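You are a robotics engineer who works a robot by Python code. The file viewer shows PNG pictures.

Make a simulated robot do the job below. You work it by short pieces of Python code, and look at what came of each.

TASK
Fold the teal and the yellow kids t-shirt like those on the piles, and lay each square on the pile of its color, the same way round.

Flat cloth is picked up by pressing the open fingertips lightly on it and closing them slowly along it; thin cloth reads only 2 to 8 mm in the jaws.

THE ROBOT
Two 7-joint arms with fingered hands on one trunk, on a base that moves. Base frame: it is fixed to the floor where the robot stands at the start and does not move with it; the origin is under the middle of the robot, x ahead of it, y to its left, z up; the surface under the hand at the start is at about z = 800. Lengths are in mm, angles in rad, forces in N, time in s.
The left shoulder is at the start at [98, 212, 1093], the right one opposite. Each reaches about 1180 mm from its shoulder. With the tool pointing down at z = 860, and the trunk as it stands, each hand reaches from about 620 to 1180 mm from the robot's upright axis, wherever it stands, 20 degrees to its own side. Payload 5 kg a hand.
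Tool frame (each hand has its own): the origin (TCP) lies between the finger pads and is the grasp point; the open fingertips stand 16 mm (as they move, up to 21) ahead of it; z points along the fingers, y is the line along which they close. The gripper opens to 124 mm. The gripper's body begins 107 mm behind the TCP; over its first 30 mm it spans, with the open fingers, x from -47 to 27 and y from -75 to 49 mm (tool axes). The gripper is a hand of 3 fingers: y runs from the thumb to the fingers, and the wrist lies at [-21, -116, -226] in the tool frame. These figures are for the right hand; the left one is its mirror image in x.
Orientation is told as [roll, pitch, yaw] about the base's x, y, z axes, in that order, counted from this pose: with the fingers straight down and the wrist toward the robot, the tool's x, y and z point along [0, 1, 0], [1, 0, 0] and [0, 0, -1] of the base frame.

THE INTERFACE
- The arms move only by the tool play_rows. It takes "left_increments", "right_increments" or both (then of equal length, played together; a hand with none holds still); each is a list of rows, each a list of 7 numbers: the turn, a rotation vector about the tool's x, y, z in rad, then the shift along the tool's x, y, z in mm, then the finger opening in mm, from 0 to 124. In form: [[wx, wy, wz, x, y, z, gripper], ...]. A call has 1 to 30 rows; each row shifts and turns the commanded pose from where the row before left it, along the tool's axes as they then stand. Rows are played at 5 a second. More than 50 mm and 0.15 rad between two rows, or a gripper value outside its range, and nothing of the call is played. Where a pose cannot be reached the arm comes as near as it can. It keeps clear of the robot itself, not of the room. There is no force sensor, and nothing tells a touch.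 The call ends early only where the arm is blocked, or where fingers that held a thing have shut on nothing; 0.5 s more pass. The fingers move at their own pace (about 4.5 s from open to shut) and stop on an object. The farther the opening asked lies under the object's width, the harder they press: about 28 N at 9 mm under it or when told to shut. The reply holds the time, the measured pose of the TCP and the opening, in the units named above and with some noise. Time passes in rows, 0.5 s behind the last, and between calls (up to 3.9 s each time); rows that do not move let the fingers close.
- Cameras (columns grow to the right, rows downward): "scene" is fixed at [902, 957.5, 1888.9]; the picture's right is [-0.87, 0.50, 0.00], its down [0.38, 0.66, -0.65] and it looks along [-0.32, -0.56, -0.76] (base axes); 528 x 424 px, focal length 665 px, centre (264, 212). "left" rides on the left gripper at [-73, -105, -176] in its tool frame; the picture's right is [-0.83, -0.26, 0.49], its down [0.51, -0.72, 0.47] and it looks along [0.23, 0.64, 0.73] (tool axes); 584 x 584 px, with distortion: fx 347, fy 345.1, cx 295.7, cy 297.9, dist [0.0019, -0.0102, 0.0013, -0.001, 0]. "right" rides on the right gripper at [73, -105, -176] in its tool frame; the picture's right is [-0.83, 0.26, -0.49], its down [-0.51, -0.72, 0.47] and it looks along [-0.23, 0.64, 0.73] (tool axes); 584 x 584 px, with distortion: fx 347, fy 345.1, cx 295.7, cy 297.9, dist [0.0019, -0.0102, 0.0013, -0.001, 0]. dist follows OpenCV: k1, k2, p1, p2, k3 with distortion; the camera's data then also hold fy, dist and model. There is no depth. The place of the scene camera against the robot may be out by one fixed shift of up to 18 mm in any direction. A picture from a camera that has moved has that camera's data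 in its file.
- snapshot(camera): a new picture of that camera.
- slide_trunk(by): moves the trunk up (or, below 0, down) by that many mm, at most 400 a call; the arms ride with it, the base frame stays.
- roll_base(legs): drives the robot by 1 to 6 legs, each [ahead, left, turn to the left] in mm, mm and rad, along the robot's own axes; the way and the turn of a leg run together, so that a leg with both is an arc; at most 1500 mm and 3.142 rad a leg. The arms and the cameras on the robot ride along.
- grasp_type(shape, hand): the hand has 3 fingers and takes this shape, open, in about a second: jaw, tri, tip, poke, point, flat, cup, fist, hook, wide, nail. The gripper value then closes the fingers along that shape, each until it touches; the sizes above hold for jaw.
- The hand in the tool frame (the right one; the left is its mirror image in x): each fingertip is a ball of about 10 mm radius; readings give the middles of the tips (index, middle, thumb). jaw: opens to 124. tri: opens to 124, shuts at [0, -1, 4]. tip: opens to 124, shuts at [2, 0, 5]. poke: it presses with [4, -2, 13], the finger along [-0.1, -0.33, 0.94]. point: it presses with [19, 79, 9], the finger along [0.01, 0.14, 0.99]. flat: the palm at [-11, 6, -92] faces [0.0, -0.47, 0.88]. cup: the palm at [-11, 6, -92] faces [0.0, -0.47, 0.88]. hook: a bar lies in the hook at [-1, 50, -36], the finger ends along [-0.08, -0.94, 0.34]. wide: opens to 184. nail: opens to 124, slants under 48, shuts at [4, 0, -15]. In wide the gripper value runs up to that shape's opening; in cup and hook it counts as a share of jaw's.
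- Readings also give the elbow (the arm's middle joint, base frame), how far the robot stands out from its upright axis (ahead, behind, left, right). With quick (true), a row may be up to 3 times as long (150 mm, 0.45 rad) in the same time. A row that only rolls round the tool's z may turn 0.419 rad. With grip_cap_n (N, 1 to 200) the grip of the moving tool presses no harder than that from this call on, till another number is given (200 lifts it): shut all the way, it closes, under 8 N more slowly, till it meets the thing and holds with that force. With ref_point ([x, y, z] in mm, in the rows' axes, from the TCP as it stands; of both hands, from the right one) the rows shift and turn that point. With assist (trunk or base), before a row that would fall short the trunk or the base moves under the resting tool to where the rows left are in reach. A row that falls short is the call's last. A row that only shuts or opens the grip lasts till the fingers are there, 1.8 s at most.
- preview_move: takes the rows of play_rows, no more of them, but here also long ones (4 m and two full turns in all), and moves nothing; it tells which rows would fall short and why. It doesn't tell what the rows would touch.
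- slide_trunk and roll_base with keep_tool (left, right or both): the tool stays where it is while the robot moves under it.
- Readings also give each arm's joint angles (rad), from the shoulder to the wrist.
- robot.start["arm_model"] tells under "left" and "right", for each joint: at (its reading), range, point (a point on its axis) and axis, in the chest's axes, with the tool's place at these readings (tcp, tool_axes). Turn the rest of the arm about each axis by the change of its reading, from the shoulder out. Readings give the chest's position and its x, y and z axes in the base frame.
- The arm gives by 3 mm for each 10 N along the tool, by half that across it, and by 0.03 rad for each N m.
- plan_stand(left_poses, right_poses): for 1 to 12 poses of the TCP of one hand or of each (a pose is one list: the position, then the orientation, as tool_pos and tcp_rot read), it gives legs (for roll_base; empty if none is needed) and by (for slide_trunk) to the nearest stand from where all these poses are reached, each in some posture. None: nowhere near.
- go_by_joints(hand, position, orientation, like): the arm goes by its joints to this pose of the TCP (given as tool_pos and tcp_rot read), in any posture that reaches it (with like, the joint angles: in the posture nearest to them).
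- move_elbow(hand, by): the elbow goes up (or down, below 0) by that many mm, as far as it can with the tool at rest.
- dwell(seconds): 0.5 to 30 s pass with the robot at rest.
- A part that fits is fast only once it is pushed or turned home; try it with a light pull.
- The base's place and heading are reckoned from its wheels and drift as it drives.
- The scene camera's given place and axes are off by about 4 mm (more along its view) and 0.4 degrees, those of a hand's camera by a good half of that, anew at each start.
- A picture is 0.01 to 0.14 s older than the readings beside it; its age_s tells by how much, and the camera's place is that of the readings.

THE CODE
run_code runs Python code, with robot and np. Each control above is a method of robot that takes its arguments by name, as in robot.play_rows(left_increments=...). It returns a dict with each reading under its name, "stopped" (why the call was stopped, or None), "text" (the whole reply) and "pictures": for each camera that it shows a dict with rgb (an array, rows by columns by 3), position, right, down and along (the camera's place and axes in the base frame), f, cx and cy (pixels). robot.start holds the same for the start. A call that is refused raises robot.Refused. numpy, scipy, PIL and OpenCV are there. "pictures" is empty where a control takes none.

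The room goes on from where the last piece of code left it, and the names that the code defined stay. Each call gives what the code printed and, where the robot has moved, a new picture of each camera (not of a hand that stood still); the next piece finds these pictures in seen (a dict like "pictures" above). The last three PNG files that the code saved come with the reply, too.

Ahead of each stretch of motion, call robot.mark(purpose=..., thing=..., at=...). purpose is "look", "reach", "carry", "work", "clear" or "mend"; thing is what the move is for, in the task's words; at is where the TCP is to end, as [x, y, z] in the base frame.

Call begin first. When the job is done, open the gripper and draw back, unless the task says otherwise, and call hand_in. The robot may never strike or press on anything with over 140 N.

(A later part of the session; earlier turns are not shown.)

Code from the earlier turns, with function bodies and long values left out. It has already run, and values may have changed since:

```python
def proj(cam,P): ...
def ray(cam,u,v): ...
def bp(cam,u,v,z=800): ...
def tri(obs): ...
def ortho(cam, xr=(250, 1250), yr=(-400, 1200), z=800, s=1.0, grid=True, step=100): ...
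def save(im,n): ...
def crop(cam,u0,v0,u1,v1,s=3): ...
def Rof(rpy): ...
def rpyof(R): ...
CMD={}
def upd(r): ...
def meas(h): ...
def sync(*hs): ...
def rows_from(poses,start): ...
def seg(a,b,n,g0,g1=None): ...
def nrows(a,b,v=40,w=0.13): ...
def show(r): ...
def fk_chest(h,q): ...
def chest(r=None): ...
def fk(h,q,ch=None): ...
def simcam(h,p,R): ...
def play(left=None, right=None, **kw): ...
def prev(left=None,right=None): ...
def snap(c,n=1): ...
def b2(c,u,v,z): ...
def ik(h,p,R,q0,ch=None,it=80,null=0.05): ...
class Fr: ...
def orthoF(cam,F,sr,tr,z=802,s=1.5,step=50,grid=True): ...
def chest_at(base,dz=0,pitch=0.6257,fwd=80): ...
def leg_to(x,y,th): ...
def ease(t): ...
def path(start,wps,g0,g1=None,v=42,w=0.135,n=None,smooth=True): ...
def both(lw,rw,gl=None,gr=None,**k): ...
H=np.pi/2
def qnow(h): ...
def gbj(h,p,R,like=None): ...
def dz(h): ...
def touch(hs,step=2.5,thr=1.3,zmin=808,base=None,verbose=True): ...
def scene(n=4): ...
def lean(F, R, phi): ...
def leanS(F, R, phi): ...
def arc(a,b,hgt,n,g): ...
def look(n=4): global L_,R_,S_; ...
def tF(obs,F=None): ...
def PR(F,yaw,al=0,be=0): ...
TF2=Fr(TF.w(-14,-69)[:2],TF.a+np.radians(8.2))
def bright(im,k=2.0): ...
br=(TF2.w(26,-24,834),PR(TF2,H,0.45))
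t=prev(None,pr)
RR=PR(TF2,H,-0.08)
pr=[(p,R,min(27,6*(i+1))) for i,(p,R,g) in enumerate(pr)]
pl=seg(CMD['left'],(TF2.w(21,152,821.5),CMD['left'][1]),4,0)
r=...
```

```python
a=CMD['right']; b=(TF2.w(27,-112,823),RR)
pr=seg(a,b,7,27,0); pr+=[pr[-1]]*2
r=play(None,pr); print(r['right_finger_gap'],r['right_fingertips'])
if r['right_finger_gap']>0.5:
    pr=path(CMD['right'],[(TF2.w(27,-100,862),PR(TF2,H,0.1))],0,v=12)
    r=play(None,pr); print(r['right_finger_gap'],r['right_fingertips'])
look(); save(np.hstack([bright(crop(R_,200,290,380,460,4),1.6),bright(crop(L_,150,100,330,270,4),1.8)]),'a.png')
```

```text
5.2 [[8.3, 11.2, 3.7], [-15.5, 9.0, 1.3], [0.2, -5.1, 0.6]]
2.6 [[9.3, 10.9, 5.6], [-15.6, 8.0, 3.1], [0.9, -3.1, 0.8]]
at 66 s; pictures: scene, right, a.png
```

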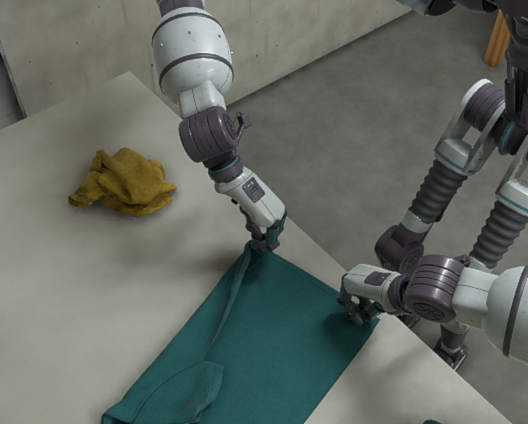

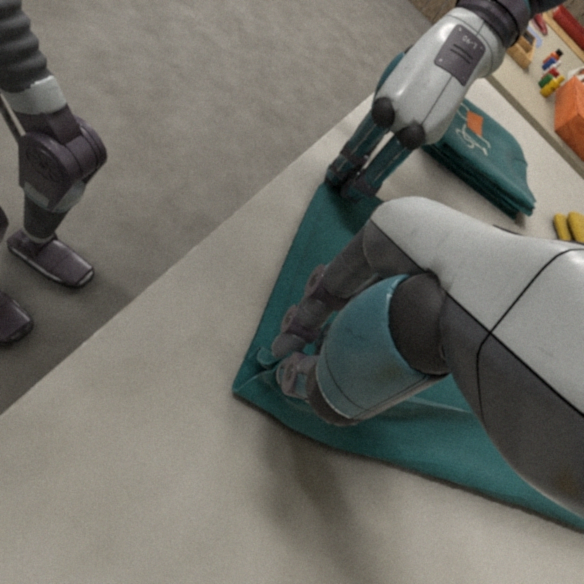

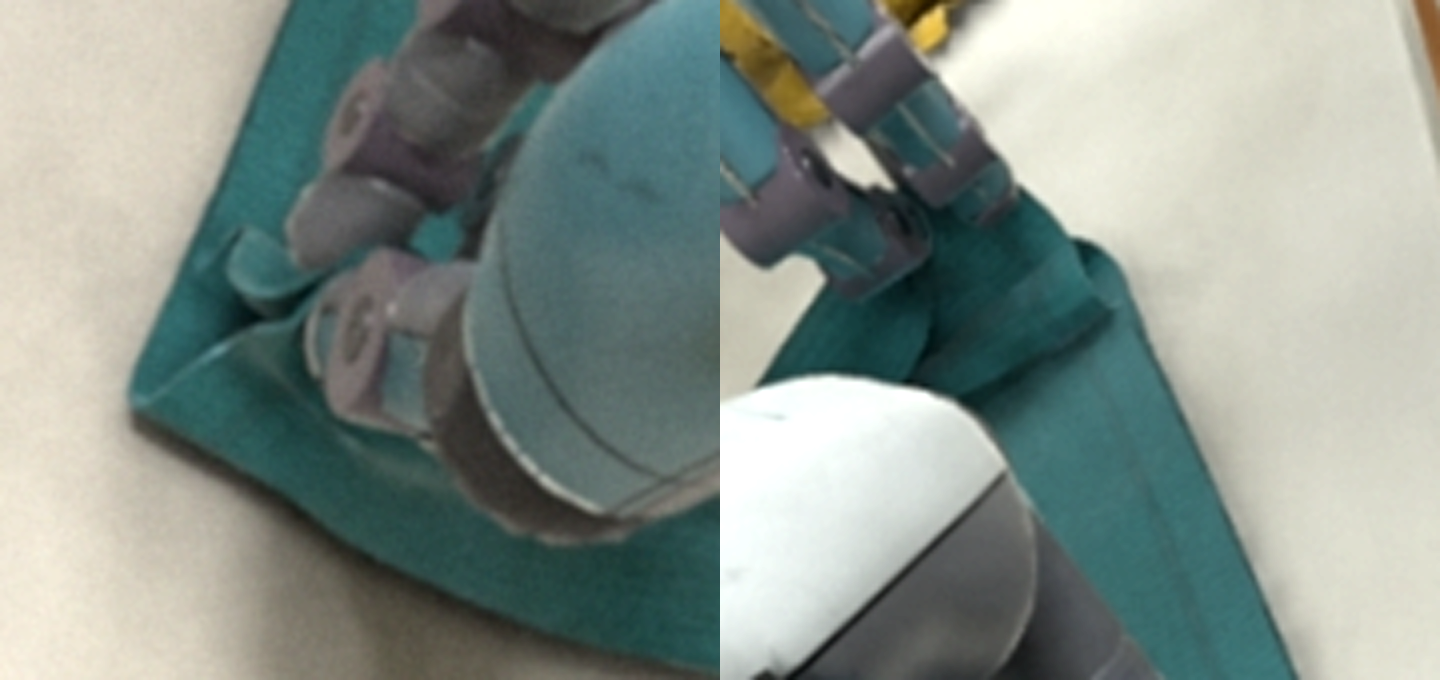

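```python
br=(TF2.w(25,-30,834),PR(TF2,H,0.45))
pr=path(CMD['right'],[(TF2.w(26,-70,866),PR(TF2,H,0.28)),(TF2.w(25,-42,850),PR(TF2,H,0.42)),br],0,v=14)
robot.mark(purpose='work',thing='teal t-shirt',at=br[0].tolist())
r=play(None,pr); show(r)
look(); save(bright(orthoF(R_,TF2,(-50,400),(-200,250),z=808,s=2.2),1.4),'a.png'); save(bright(orthoF(S_,TF2,(-50,520),(-250,250),z=806,s=1.4),1.4),'b.png')
```

```text
t 67.3 stopped None base [-30.5, 293.7, 0.226] chest [11.0, 302.5, 1297.9]
left [425.2, 485.1, 823.0] [0.0, 0.002, -1.199] gap 0.0 q [1.438, 0.998, -1.559, 2.171, 1.274, -0.759, -0.304] el [139.1, 943.2, 1146.9]
right [494.6, 316.1, 833.9] [-0.003, 0.452, 1.937] gap 2.2 q [1.799, 0.738, -1.855, 2.075, 1.33, -1.107, -0.337] el [505.0, -105.1, 1220.0]
at 69 s; pictures: scene, right, a.png, b.png
```

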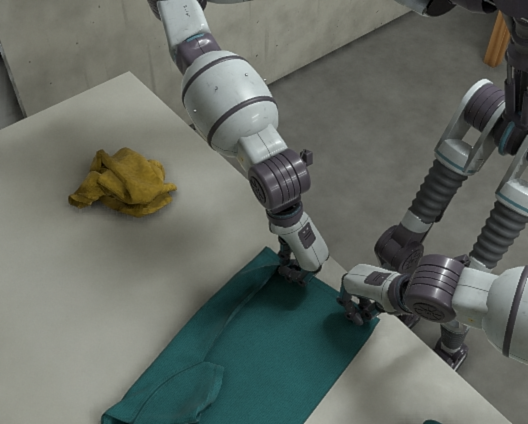

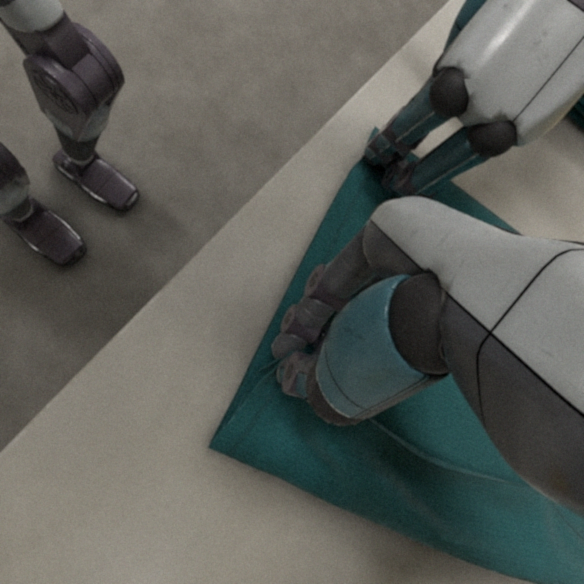

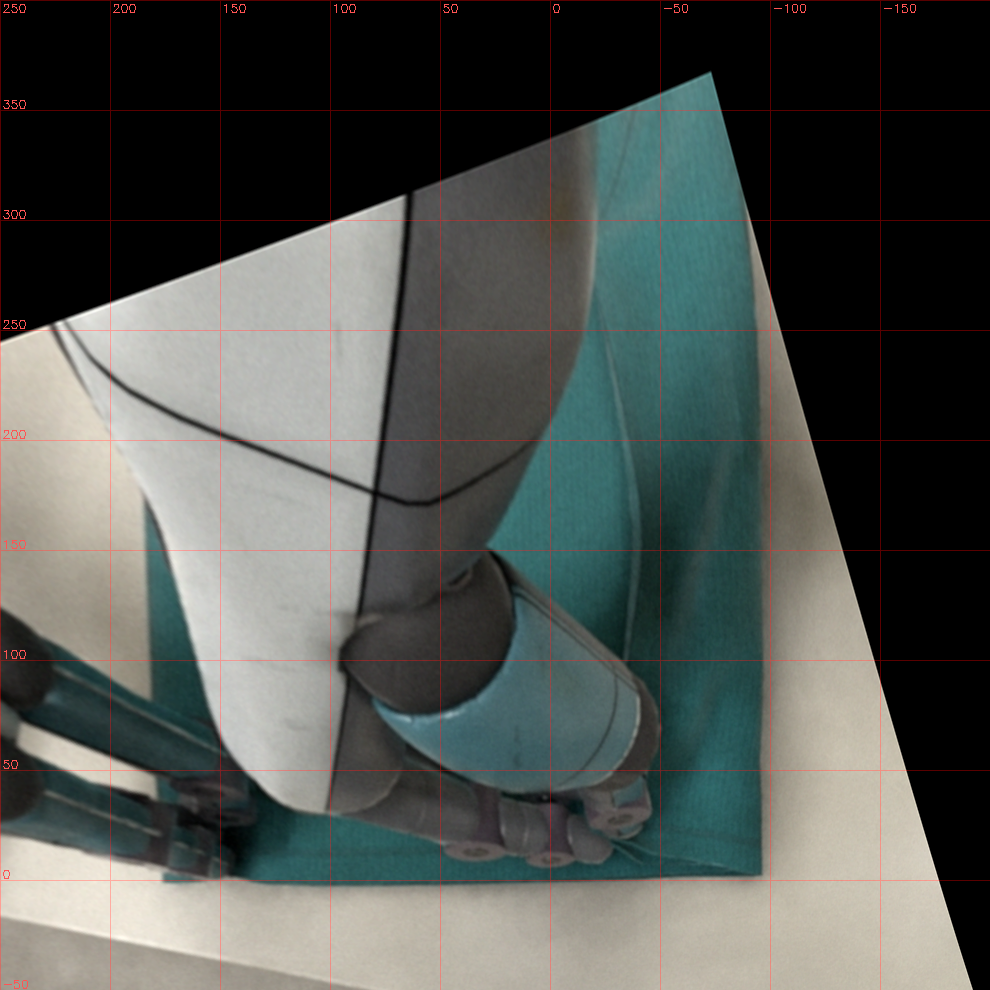

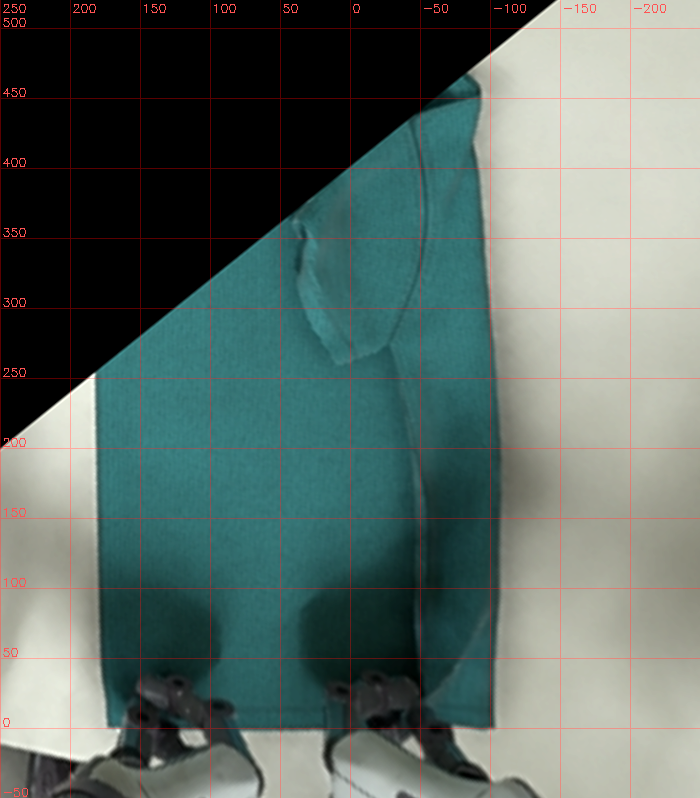

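```python
robot.mark(purpose='clear',thing='teal t-shirt',at=TF2.w(25,-20,870).tolist())
a=CMD['right']; b=(TF2.w(25,-21,834),a[1]); c=(TF2.w(25,-19,838),a[1])
pr=seg(a,b,2,0)+seg(b,c,4,0,20)+[(c[0],c[1],20)]
pl=seg(CMD['left'],CMD['left'],4,0)+seg(CMD['left'],(CMD['left'][0]+[0,0,30],CMD['left'][1]),3,0,6)
r=play(pl,pr)
pl,pr=both([(TF2.w(90,190,900),PR(TF2,-1.4)),(TF2.w(260,235,900),PR(TF2,-1.1)),(TF2.w(345,248,868),PR(TF2,-0.99,-0.09))],
           [(TF2.w(25,-8,875),PR(TF2,H,0.3)),(TF2.w(24,80,885),PR(TF2,H,0.1)),(TF2.w(23,165,860),PR(TF2,H,0.03))],31,29,v=35)
t=prev(pl,pr); print(t,len(pl))
if t.startswith('every'):
    robot.mark(purpose='reach',thing='teal t-shirt',at=pl[-1][0].tolist())
    r=play(pl,pr); show(r)
    look(); save(np.hstack([bright(orthoF(L_,TF2,(200,520),(60,340),z=804,s=2.5,step=20),1.5),bright(orthoF(R_,TF2,(-40,280),(-20,260),z=804,s=2.5,step=20),1.3)]),'a.png'); save(bright(orthoF(S_,TF2,(-50,520),(-250,250),z=806,s=1.4),1.4),'b.png')
```

```text
every row is in reach
left fingertips at the last pose, as now bent (base frame): [[699.0, 676.0, 865.0], [713.0, 697.0, 865.0], [681.0, 700.0, 864.0]]
right fingertips at the last pose, as now bent (base frame): [[408.0, 512.0, 854.0], [430.0, 520.0, 854.0], [430.0, 477.0, 856.0]] 11
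t 73.7 stopped None base [-30.6, 293.6, 0.226] chest [10.5, 302.4, 1298.6]
left [692.5, 691.5, 869.3] [-0.001, -0.092, -0.616] gap 29.2 q [1.541, 0.925, -1.407, 1.564, 1.543, -0.682, -0.325] el [183.0, 929.9, 1167.8]
right [421.4, 496.8, 860.2] [0.0, 0.035, 1.943] gap 27.4 q [1.682, 0.567, -1.724, 2.037, 1.381, -0.819, -0.271] el [522.0, -28.9, 1171.1]
at 74 s; pictures: scene, right, left, a.png, b.png
```

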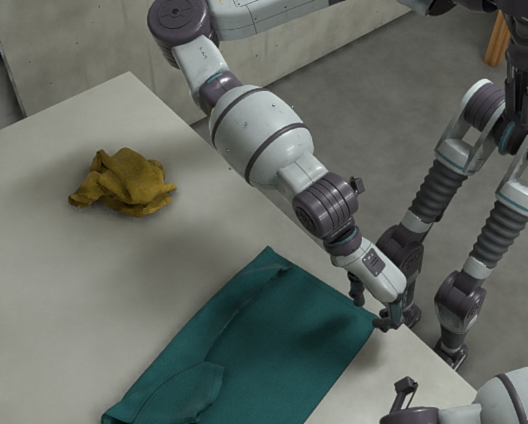

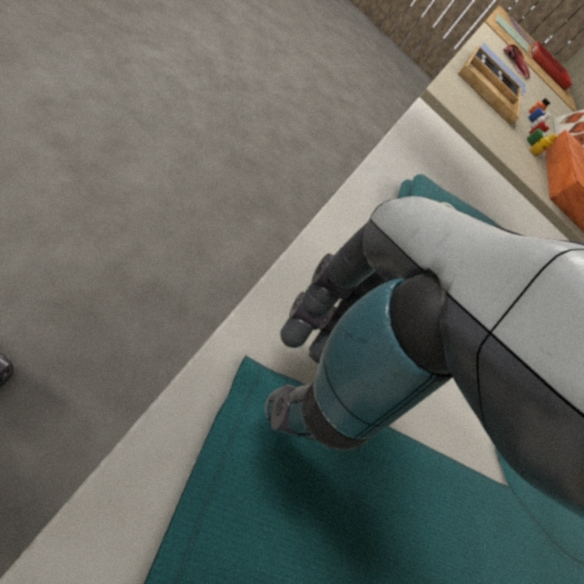

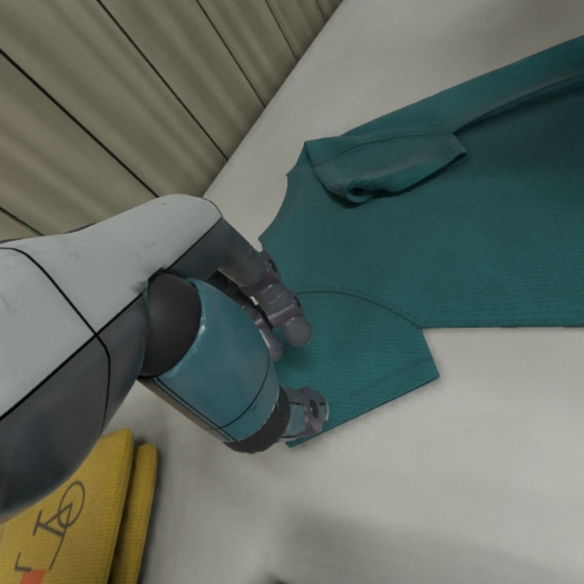

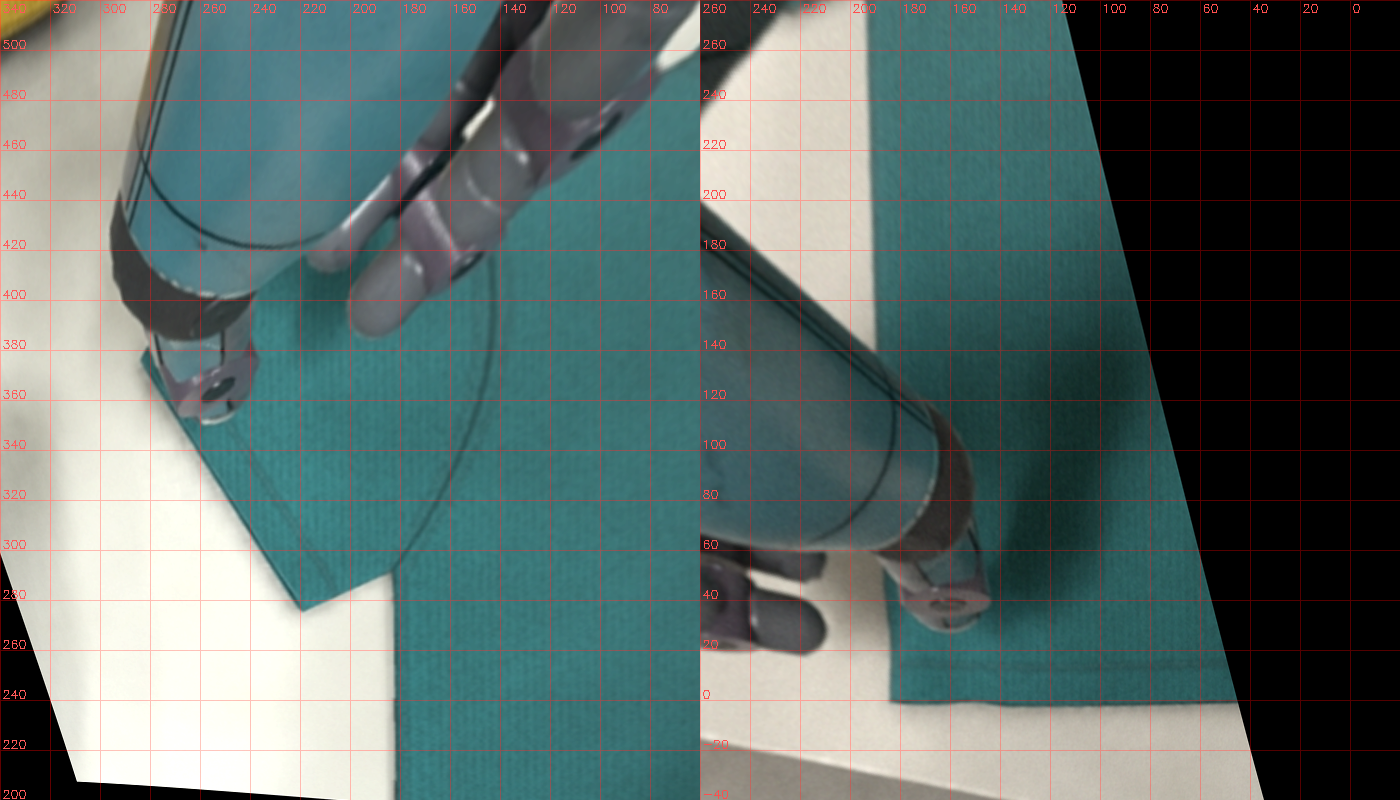

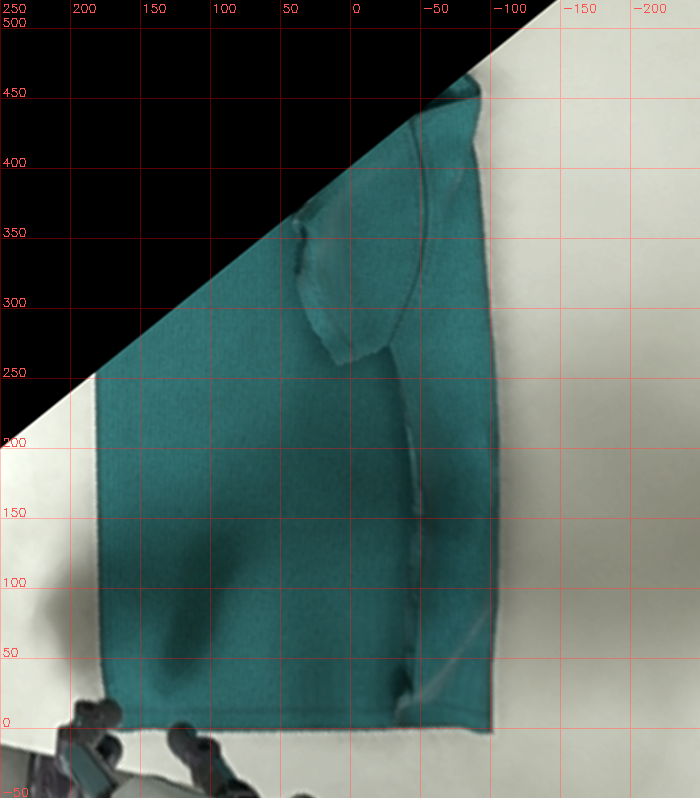

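```python
robot.mark(purpose='reach',thing='teal t-shirt',at=TF2.w(345,244,820).tolist())
RL=PR(TF2,-0.99,-0.09); RR=PR(TF2,H,0.03)
pl,pr=both([(TF2.w(345.3,243.7,821),RL)],[(TF2.w(22,168,820),RR)],31,29,v=11)
r=play(pl,pr); print(dz('left'),dz('right'))
need=[h for h in('left','right') if dz(h)<2.0]
if need: r=touch(need,step=2,thr=2.0,zmin=813)
zl,zr=CMD['left'][0][2],CMD['right'][0][2]
robot.mark(purpose='work',thing='teal t-shirt',at=TF2.w(354,231,zl).tolist())
pl=seg(CMD['left'],(TF2.w(353,232,zl),PR(TF2,-0.99,-0.17)),8,31,0); pr=seg(CMD['right'],(TF2.w(22,146,zr),RR),8,29,0)
pl+=[pl[-1]]*2; pr+=[pr[-1]]*2
r=play(pl,pr); show(r); print(dz('left'),dz('right'),r['left_fingertips'],r['right_fingertips'])
look(); save(np.hstack([bright(crop(R_,200,290,380,460,4),1.6),bright(crop(L_,240,260,480,430,4),1.8)]),'a.png'); save(bright(orthoF(S_,TF2,(-50,520),(-250,250),z=806,s=1.4),1.4),'b.png')
```

```text
5.399999999999977 0.10000000000002274
[('right', np.float64(818.0), np.float64(1.8), 28.1, [0.0, 0.033])]
[('right', np.float64(816.0), np.float64(3.5), 29.2, [0.002, 0.033])]
t 79.3 stopped None base [-30.6, 293.7, 0.226] chest [10.2, 302.4, 1298.6]
left [705.0, 680.3, 823.9] [-0.002, -0.166, -0.614] gap 4.4 q [1.447, 0.887, -1.377, 1.504, 1.567, -0.569, -0.41] el [186.0, 918.2, 1136.2]
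right [427.7, 480.3, 818.4] [0.002, 0.03, 1.941] gap 5.2 q [1.621, 0.595, -1.74, 2.004, 1.358, -0.782, -0.339] el [511.0, -44.0, 1148.0]
2.8999999999999773 2.3999999999999773 [[-9.7, 10.2, 3.4], [15.6, 8.8, 2.4], [-0.9, -0.4, -1.3]] [[9.1, 11.9, 4.2], [-15.0, 7.4, 3.3], [0.8, -4.7, 1.9]]
at 80 s; pictures: scene, right, left, a.png, b.png
```

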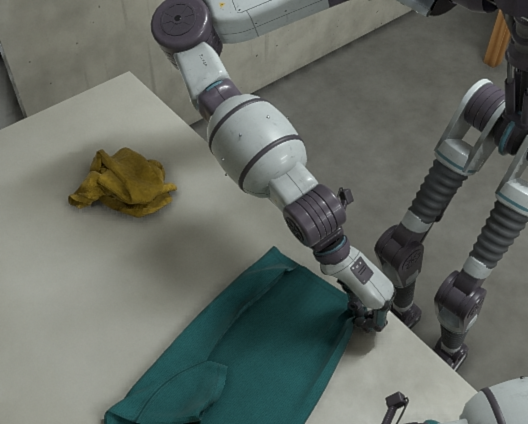

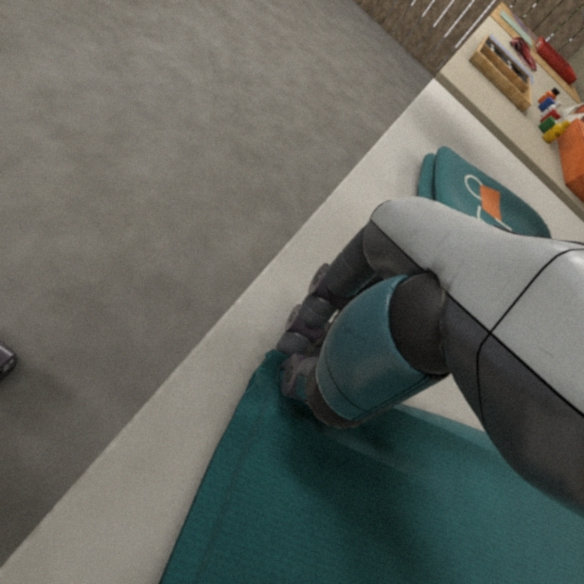

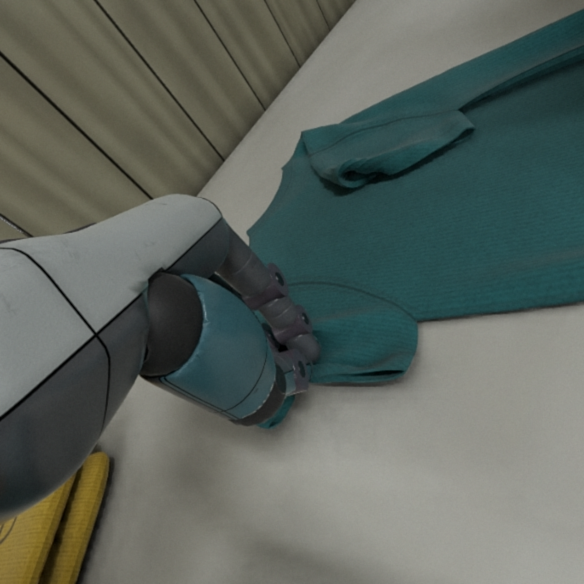

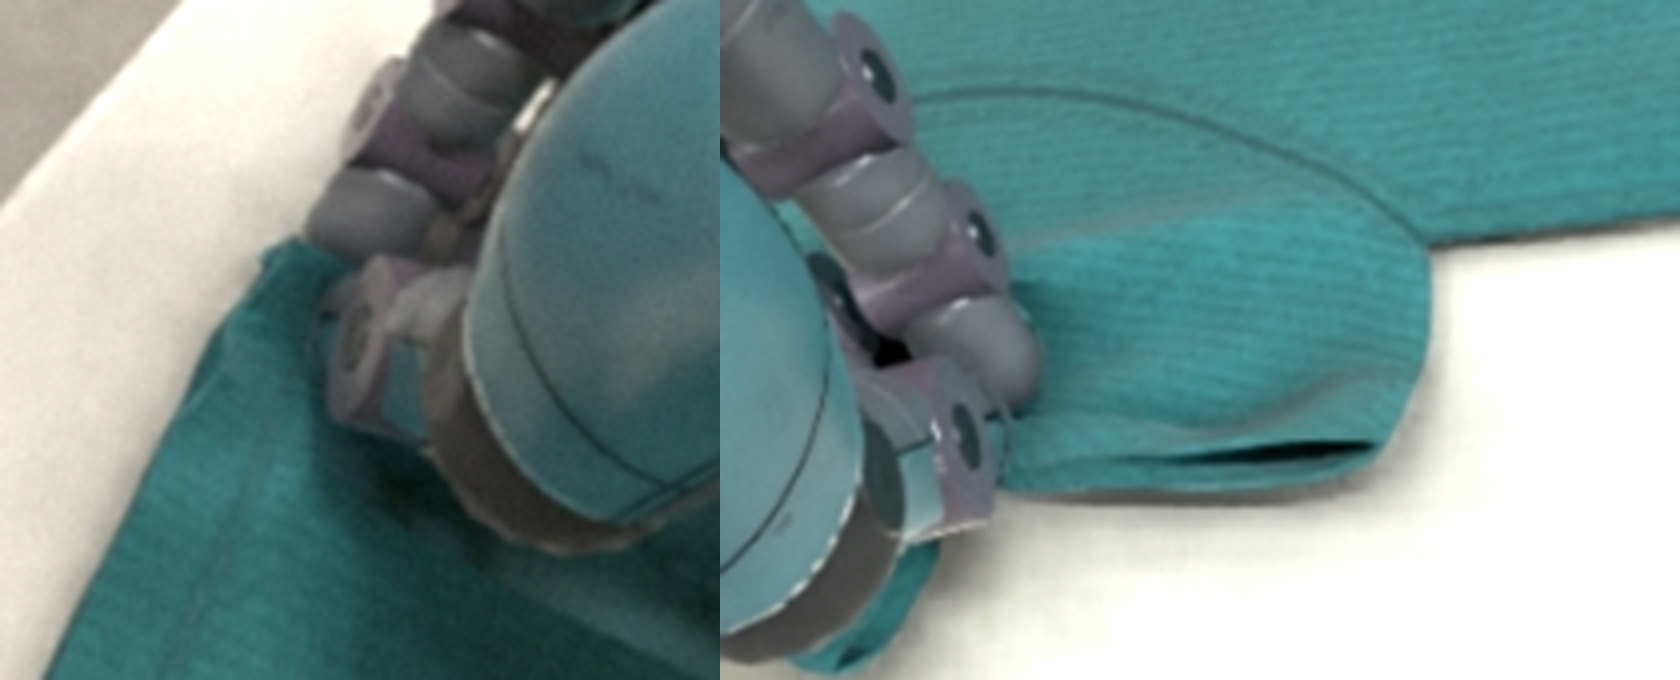

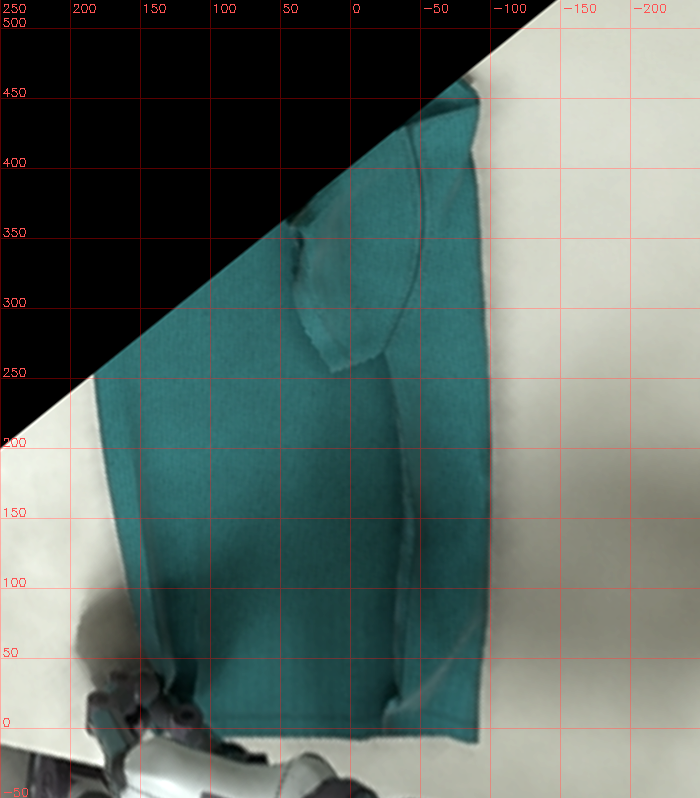

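```python
bl=(TF2.w(350,-16,850),PR(TF2,-1.95,0.4)); br=(TF2.w(20,66,830),PR(TF2,H,-0.45))
pl=arc(CMD['left'],bl,85,16,0); pr=arc(CMD['right'],br,26,16,0)
t=prev(pl,pr); print(t)
if t.startswith('every'):
    robot.mark(purpose='work',thing='teal t-shirt',at=bl[0].tolist())
    r=play(pl,pr); show(r); print(dz('left'),dz('right'))
    look(); save(bright(orthoF(L_,TF2,(0,540),(-200,250),z=810,s=1.8),1.5),'a.png'); save(bright(orthoF(S_,TF2,(-50,520),(-250,250),z=806,s=1.4),1.4),'b.png')
```

```text
every row is in reach
left fingertips at the last pose, as now bent (base frame): [[783.0, 440.0, 844.0], [808.0, 443.0, 845.0], [792.0, 448.0, 853.0]]
right fingertips at the last pose, as now bent (base frame): [[443.0, 413.0, 831.0], [466.0, 417.0, 830.0], [456.0, 400.0, 826.0]]
t 83.4 stopped None base [-30.5, 293.7, 0.226] chest [10.5, 302.1, 1299.2]
left [793.3, 447.5, 851.8] [0.0, 0.398, -1.572] gap 0.7 q [1.728, 0.168, -1.573, 0.925, 1.634, -1.281, -1.08] el [424.0, 660.9, 1183.1]
right [455.6, 403.6, 829.6] [-0.004, -0.447, 1.948] gap 1.5 q [1.304, 0.895, -1.457, 1.946, 2.098, -0.642, -1.283] el [411.0, -182.3, 1096.1]
1.7999999999999545 -0.39999999999997726
at 83 s; pictures: scene, right, left, a.png, b.png
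```

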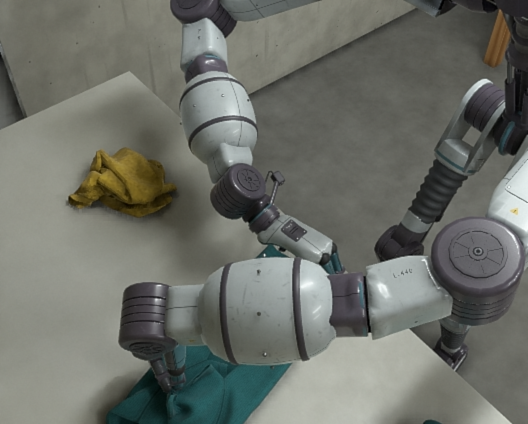

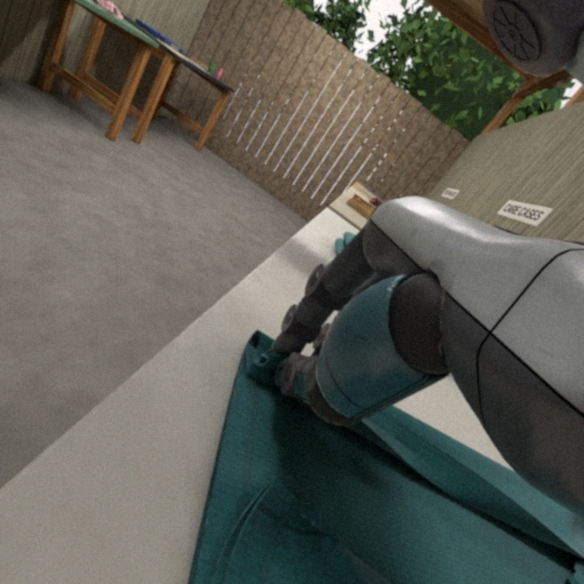

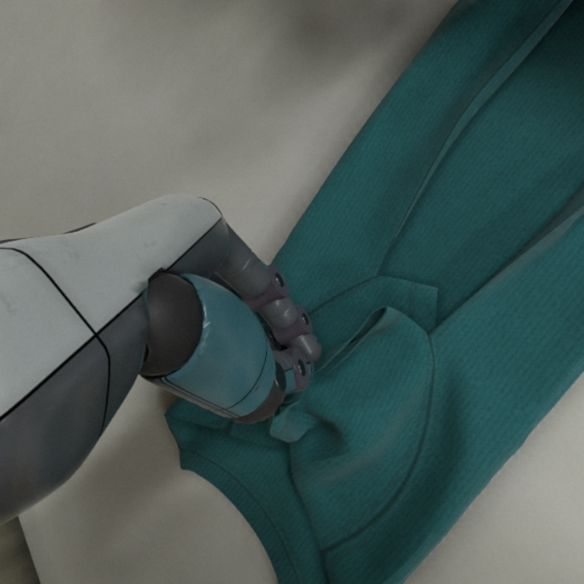

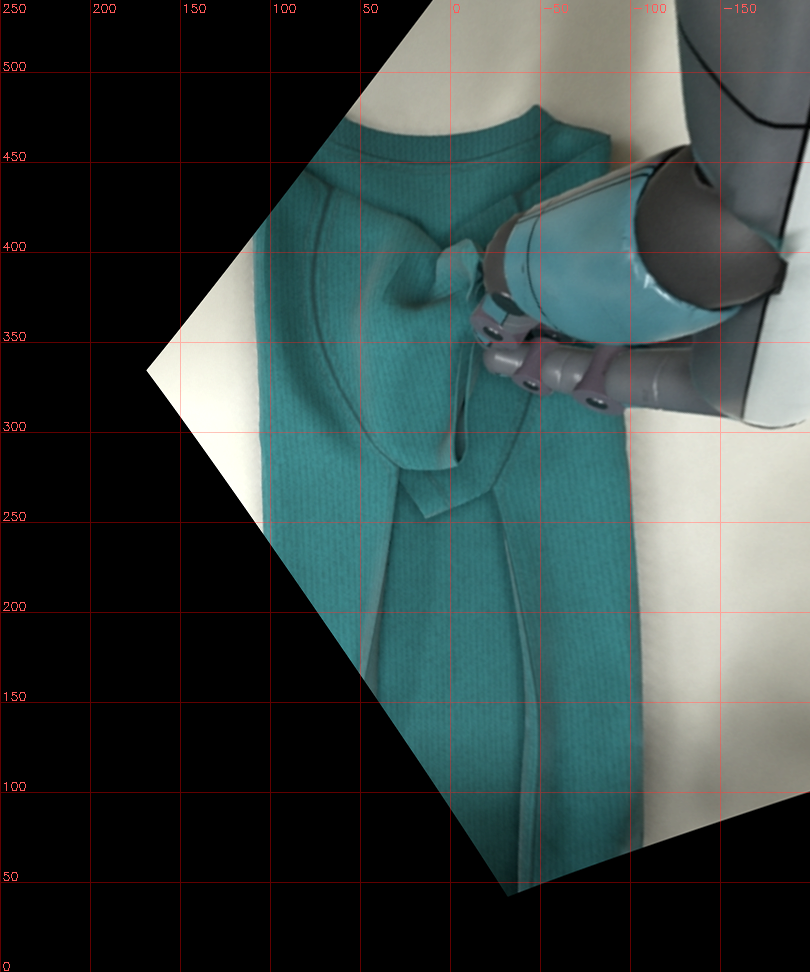

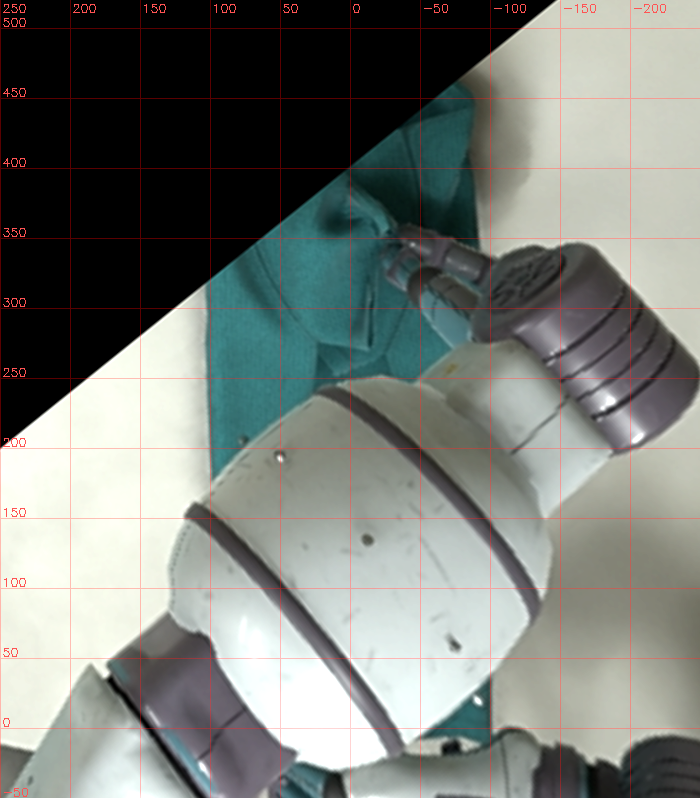

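```python
print(TF2.l(bp(R_,259,331,810)))
l1=(TF2.w(352,-30,846),CMD['left'][1]); r1=(TF2.w(20,55,830),CMD['right'][1])
pl=seg(CMD['left'],l1,3,0); pr=seg(CMD['right'],r1,3,0)
r=play(pl,pr)
robot.mark(purpose='clear',thing='teal t-shirt',at=TF2.w(340,-35,930).tolist())
l2=(l1[0]+[0,0,4],l1[1]); r2=(r1[0]+[0,0,5],r1[1])
pl=seg(l1,l2,5,0,22)+[(l2[0],l2[1],22)]; pr=seg(r1,r2,5,0,22)+[(r2[0],r2[1],22)]
pl+=path(l2,[(TF2.w(348,-40,885),PR(TF2,-1.9,0.35)),(TF2.w(340,-10,950),PR(TF2,-1.6,0.2))],22,n=5); pr+=path(r2,[(TF2.w(20,42,870),PR(TF2,H,-0.35)),(TF2.w(10,0,940),PR(TF2,1.3,-0.1))],22,n=5)
r=play(pl,pr); show(r)
look(); save(bright(orthoF(L_,TF2,(0,540),(-200,250),z=810,s=1.8),1.5),'a.png'); save(bright(orthoF(R_,TF2,(-50,520),(-250,250),z=808,s=1.6),1.4),'b.png')
```

```text
[ -4.74009318 114.23821346]
t 88.8 stopped None base [-30.6, 293.7, 0.226] chest [10.2, 302.4, 1298.8]
left [780.7, 450.6, 951.8] [0.003, 0.202, -1.231] gap 20.7 q [1.773, 0.351, -1.457, 1.19, 1.662, -1.196, -0.682] el [394.3, 742.8, 1210.1]
right [469.2, 339.4, 939.5] [-0.005, -0.098, 1.674] gap 20.7 q [1.7, 1.042, -1.625, 2.253, 1.506, -0.719, -0.323] el [420.9, -225.2, 1220.0]
at 89 s; pictures: scene, right, left, a.png, b.png
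```

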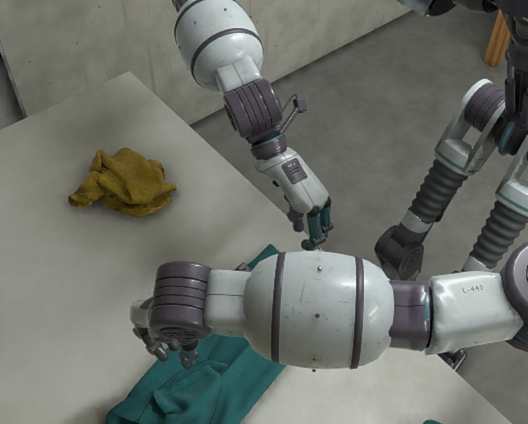

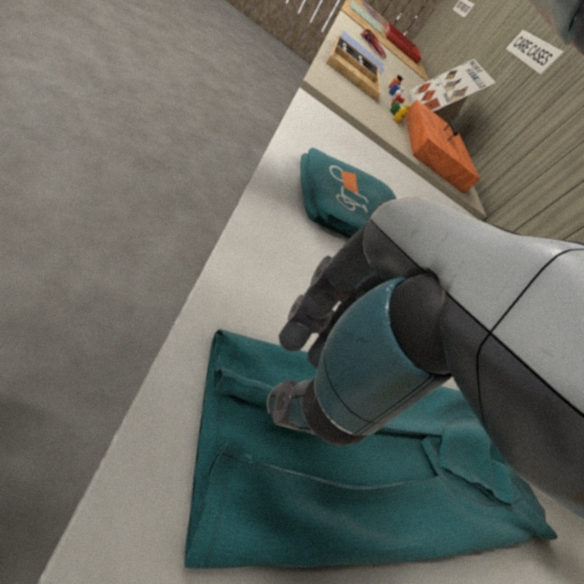

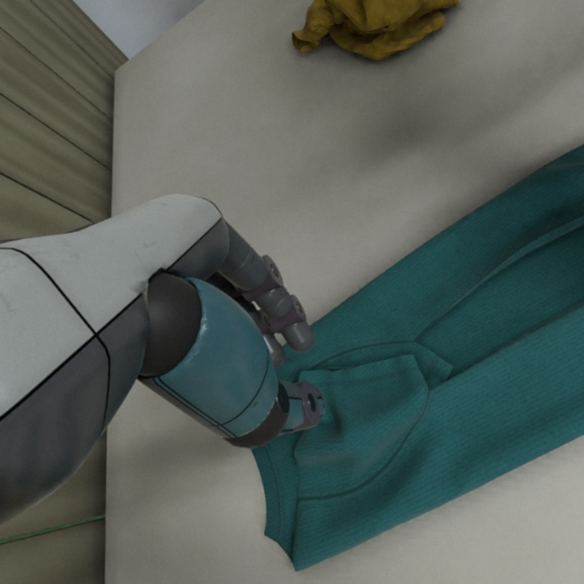

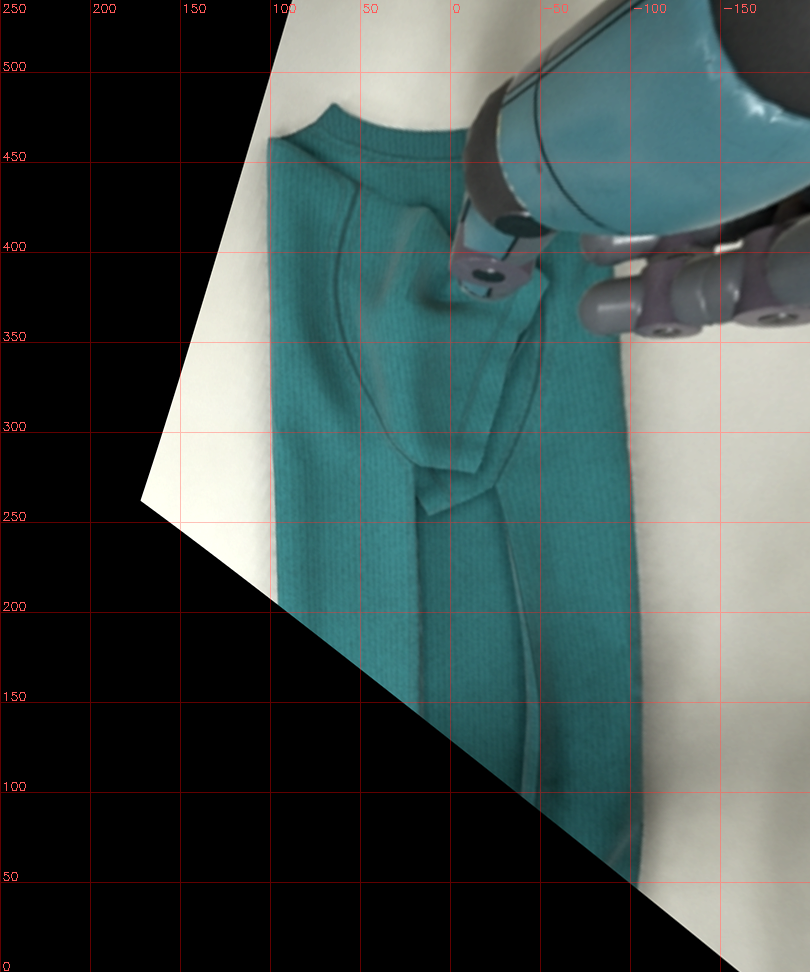

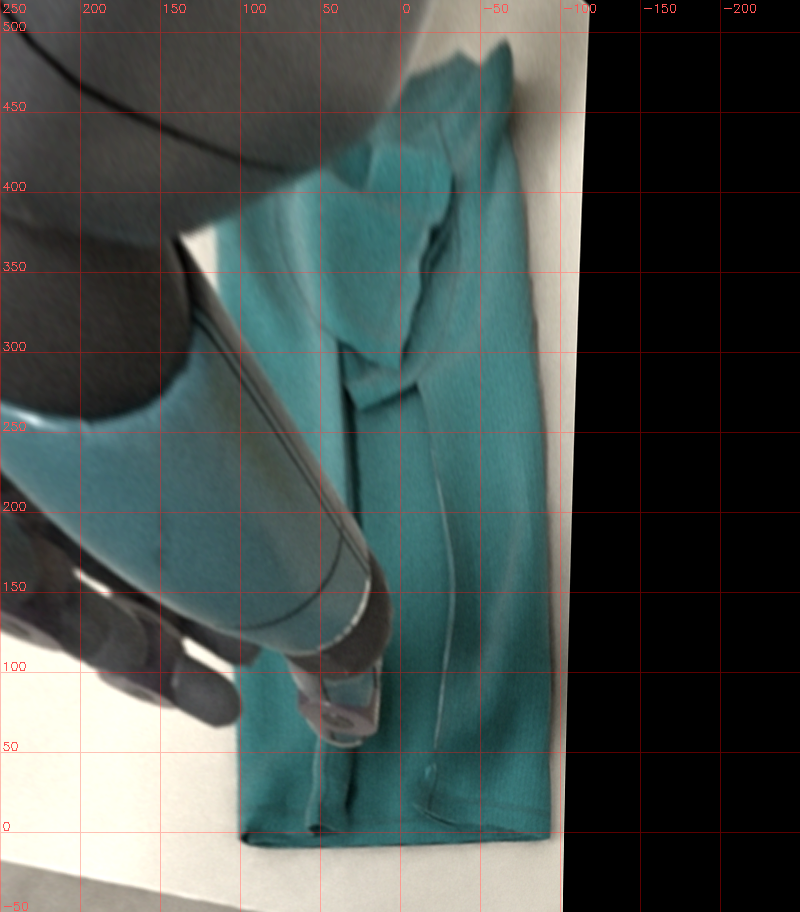

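```python
RL=PR(TF2,-0.4,-0.13); RR=PR(TF2,0.4,-0.13)
pl,pr=both([(TF2.w(150,90,935),PR(TF2,-0.95,0.0)),(TF2.w(9,69,865),RL)],[(TF2.w(10,-60,915),PR(TF2,0.8,-0.12)),(TF2.w(12,-66,862),RR)],30,30,v=35)
t=prev(pl,pr); print(t,len(pl))
if t.startswith('every'):
    robot.mark(purpose='reach',thing='teal t-shirt',at=pl[-1][0].tolist())
    r=play(pl,pr); show(r)
    look(); save(np.hstack([bright(orthoF(L_,TF2,(-60,200),(-130,130),z=806,s=2.8,step=20),1.5),bright(orthoF(R_,TF2,(-60,200),(-130,130),z=804,s=2.8,step=20),1.3)]),'a.png'); save(bright(orthoF(S_,TF2,(-50,520),(-250,250),z=806,s=1.4),1.4),'b.png')
```

```text
every row is in reach
left fingertips at the last pose, as now bent (base frame): [[464.0, 393.0, 864.0], [465.0, 418.0, 864.0], [423.0, 404.0, 859.0]]
right fingertips at the last pose, as now bent (base frame): [[505.0, 299.0, 859.0], [521.0, 281.0, 859.0], [480.0, 263.0, 855.0]] 11
t 92.1 stopped None base [-30.6, 293.7, 0.226] chest [10.4, 302.2, 1299.4]
left [443.9, 402.5, 865.4] [0.004, -0.131, -0.03] gap 28.5 q [1.309, 0.717, -1.564, 2.414, 0.164, -1.52, 1.4] el [214.0, 862.1, 1060.2]
right [496.0, 277.8, 861.4] [0.004, -0.133, 0.771] gap 28.5 q [1.302, 1.15, -1.491, 2.396, 0.361, -0.897, 1.009] el [349.1, -270.0, 1154.8]
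at 92 s; pictures: scene, right, left, a.png, b.png
```

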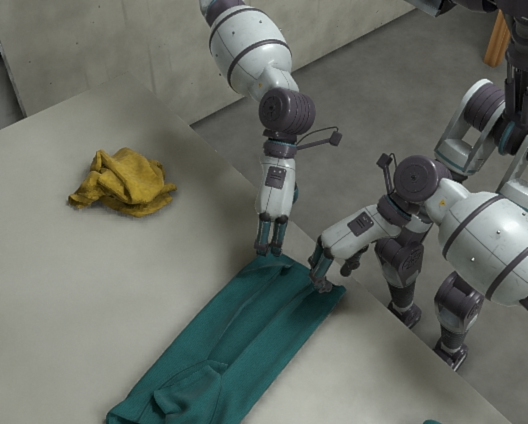

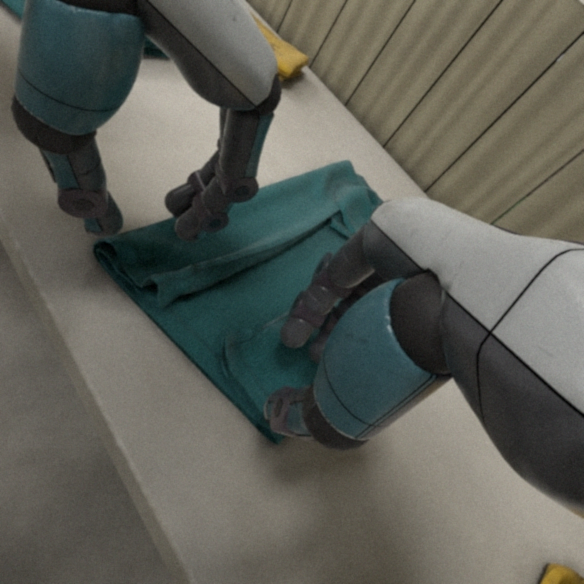

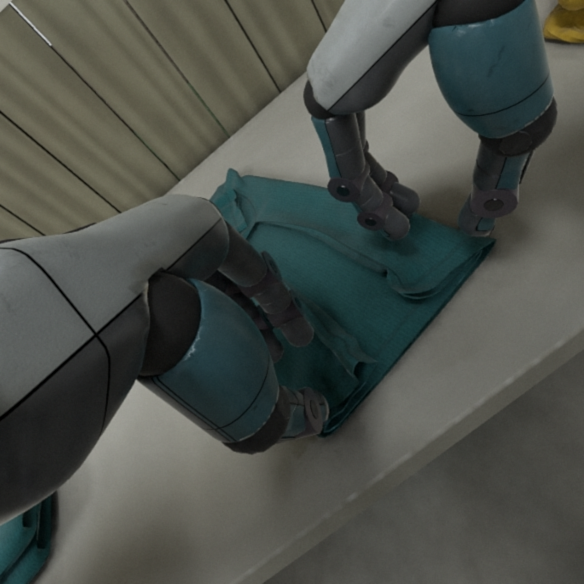

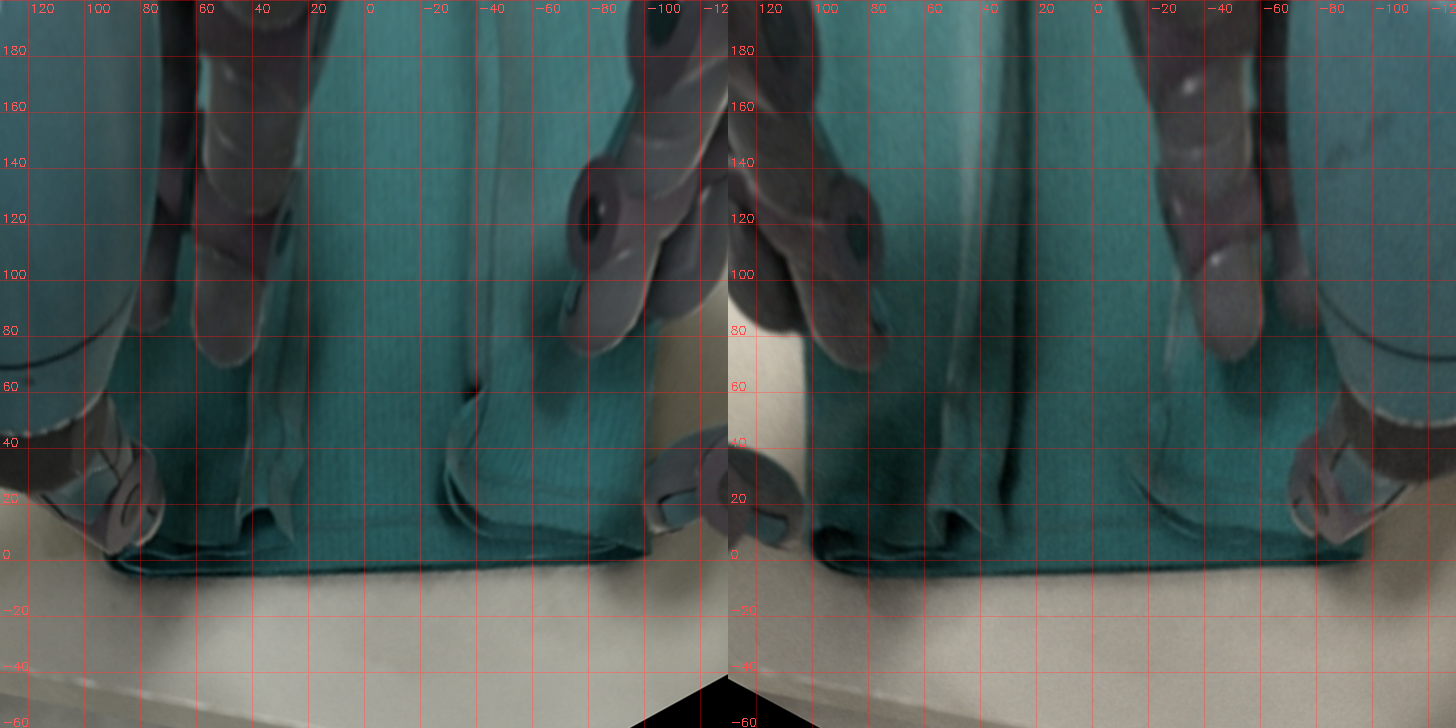

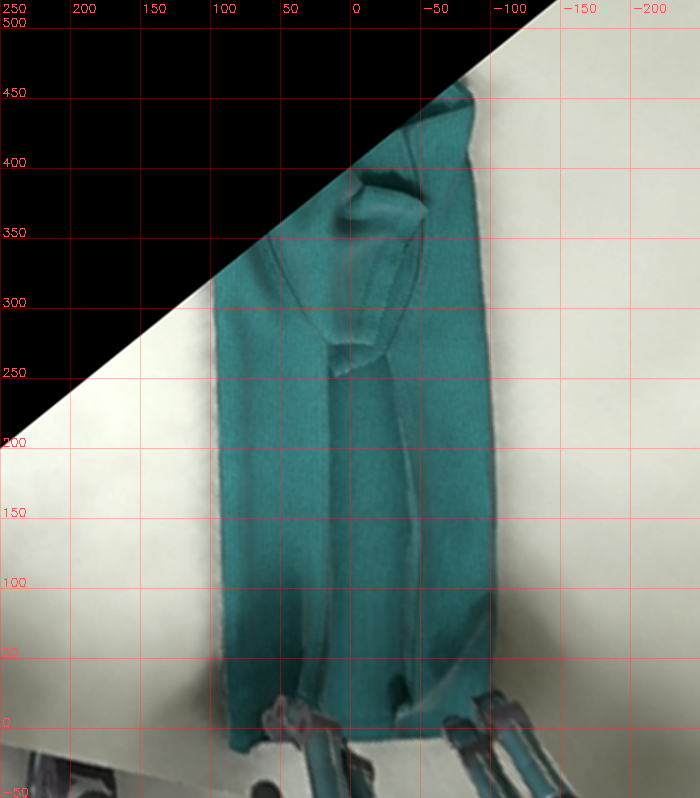

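```python
pl,pr=both([(TF2.w(9,65,826),RL)],[(TF2.w(12.5,-66,821),RR)],30,30,v=11)
r=play(pl,pr); print(dz('left'),dz('right'))
need=[h for h in('left','right') if dz(h)<2.0]
if need: r=touch(need,step=2,thr=2.0,zmin=812)
zl,zr=CMD['left'][0][2],CMD['right'][0][2]
robot.mark(purpose='work',thing='teal t-shirt',at=TF2.w(22,60,zl).tolist())
pl=seg(CMD['left'],(TF2.w(22,60,zl),PR(TF2,-0.4,-0.2)),8,30,0); pr=seg(CMD['right'],(TF2.w(25.5,-61,zr),PR(TF2,0.4,-0.2)),8,30,0)
pl+=[pl[-1]]*2; pr+=[pr[-1]]*2
r=play(pl,pr); show(r); print(dz('left'),dz('right'),r['left_fingertips'],r['right_fingertips'])
look(); save(np.hstack([bright(crop(R_,60,170,380,460,2.5),1.6),bright(crop(L_,240,170,560,460,2.5),1.8)]),'a.png'); save(bright(orthoF(S_,TF2,(-50,520),(-250,250),z=806,s=1.4),1.4),'b.png')
```

```text
1.2000000000000455 1.7999999999999545
[('left', np.float64(824.0), np.float64(1.4), 28.9, [0.004, -0.131]), ('right', np.float64(819.0), np.float64(4.2), 28.9, [0.003, -0.126])]
[('left', np.float64(822.0), np.float64(2.8), 29.2, [0.004, -0.131]), ('right', np.float64(819.0), np.float64(4.1), 28.1, [0.003, -0.126])]
t 98.6 stopped None base [-30.6, 293.7, 0.226] chest [9.9, 302.1, 1299.4]
left [459.5, 400.0, 823.8] [0.003, -0.203, -0.028] gap 4.1 q [1.244, 0.71, -1.606, 2.334, 0.0, -1.435, 1.424] el [200.1, 856.1, 1038.0]
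right [505.1, 287.0, 819.2] [0.004, -0.199, 0.778] gap 7.8 q [1.211, 1.119, -1.499, 2.32, 0.176, -0.803, 1.084] el [344.0, -262.9, 1129.9]
1.7999999999999545 0.20000000000004547 [[-9.6, 8.6, 4.5], [14.8, 9.5, 3.4], [-0.2, -3.5, -0.4]] [[9.1, 12.2, 4.3], [-14.9, 9.7, 2.3], [2.2, -6.1, 0.4]]
at 99 s; pictures: scene, right, left, a.png, b.png
```

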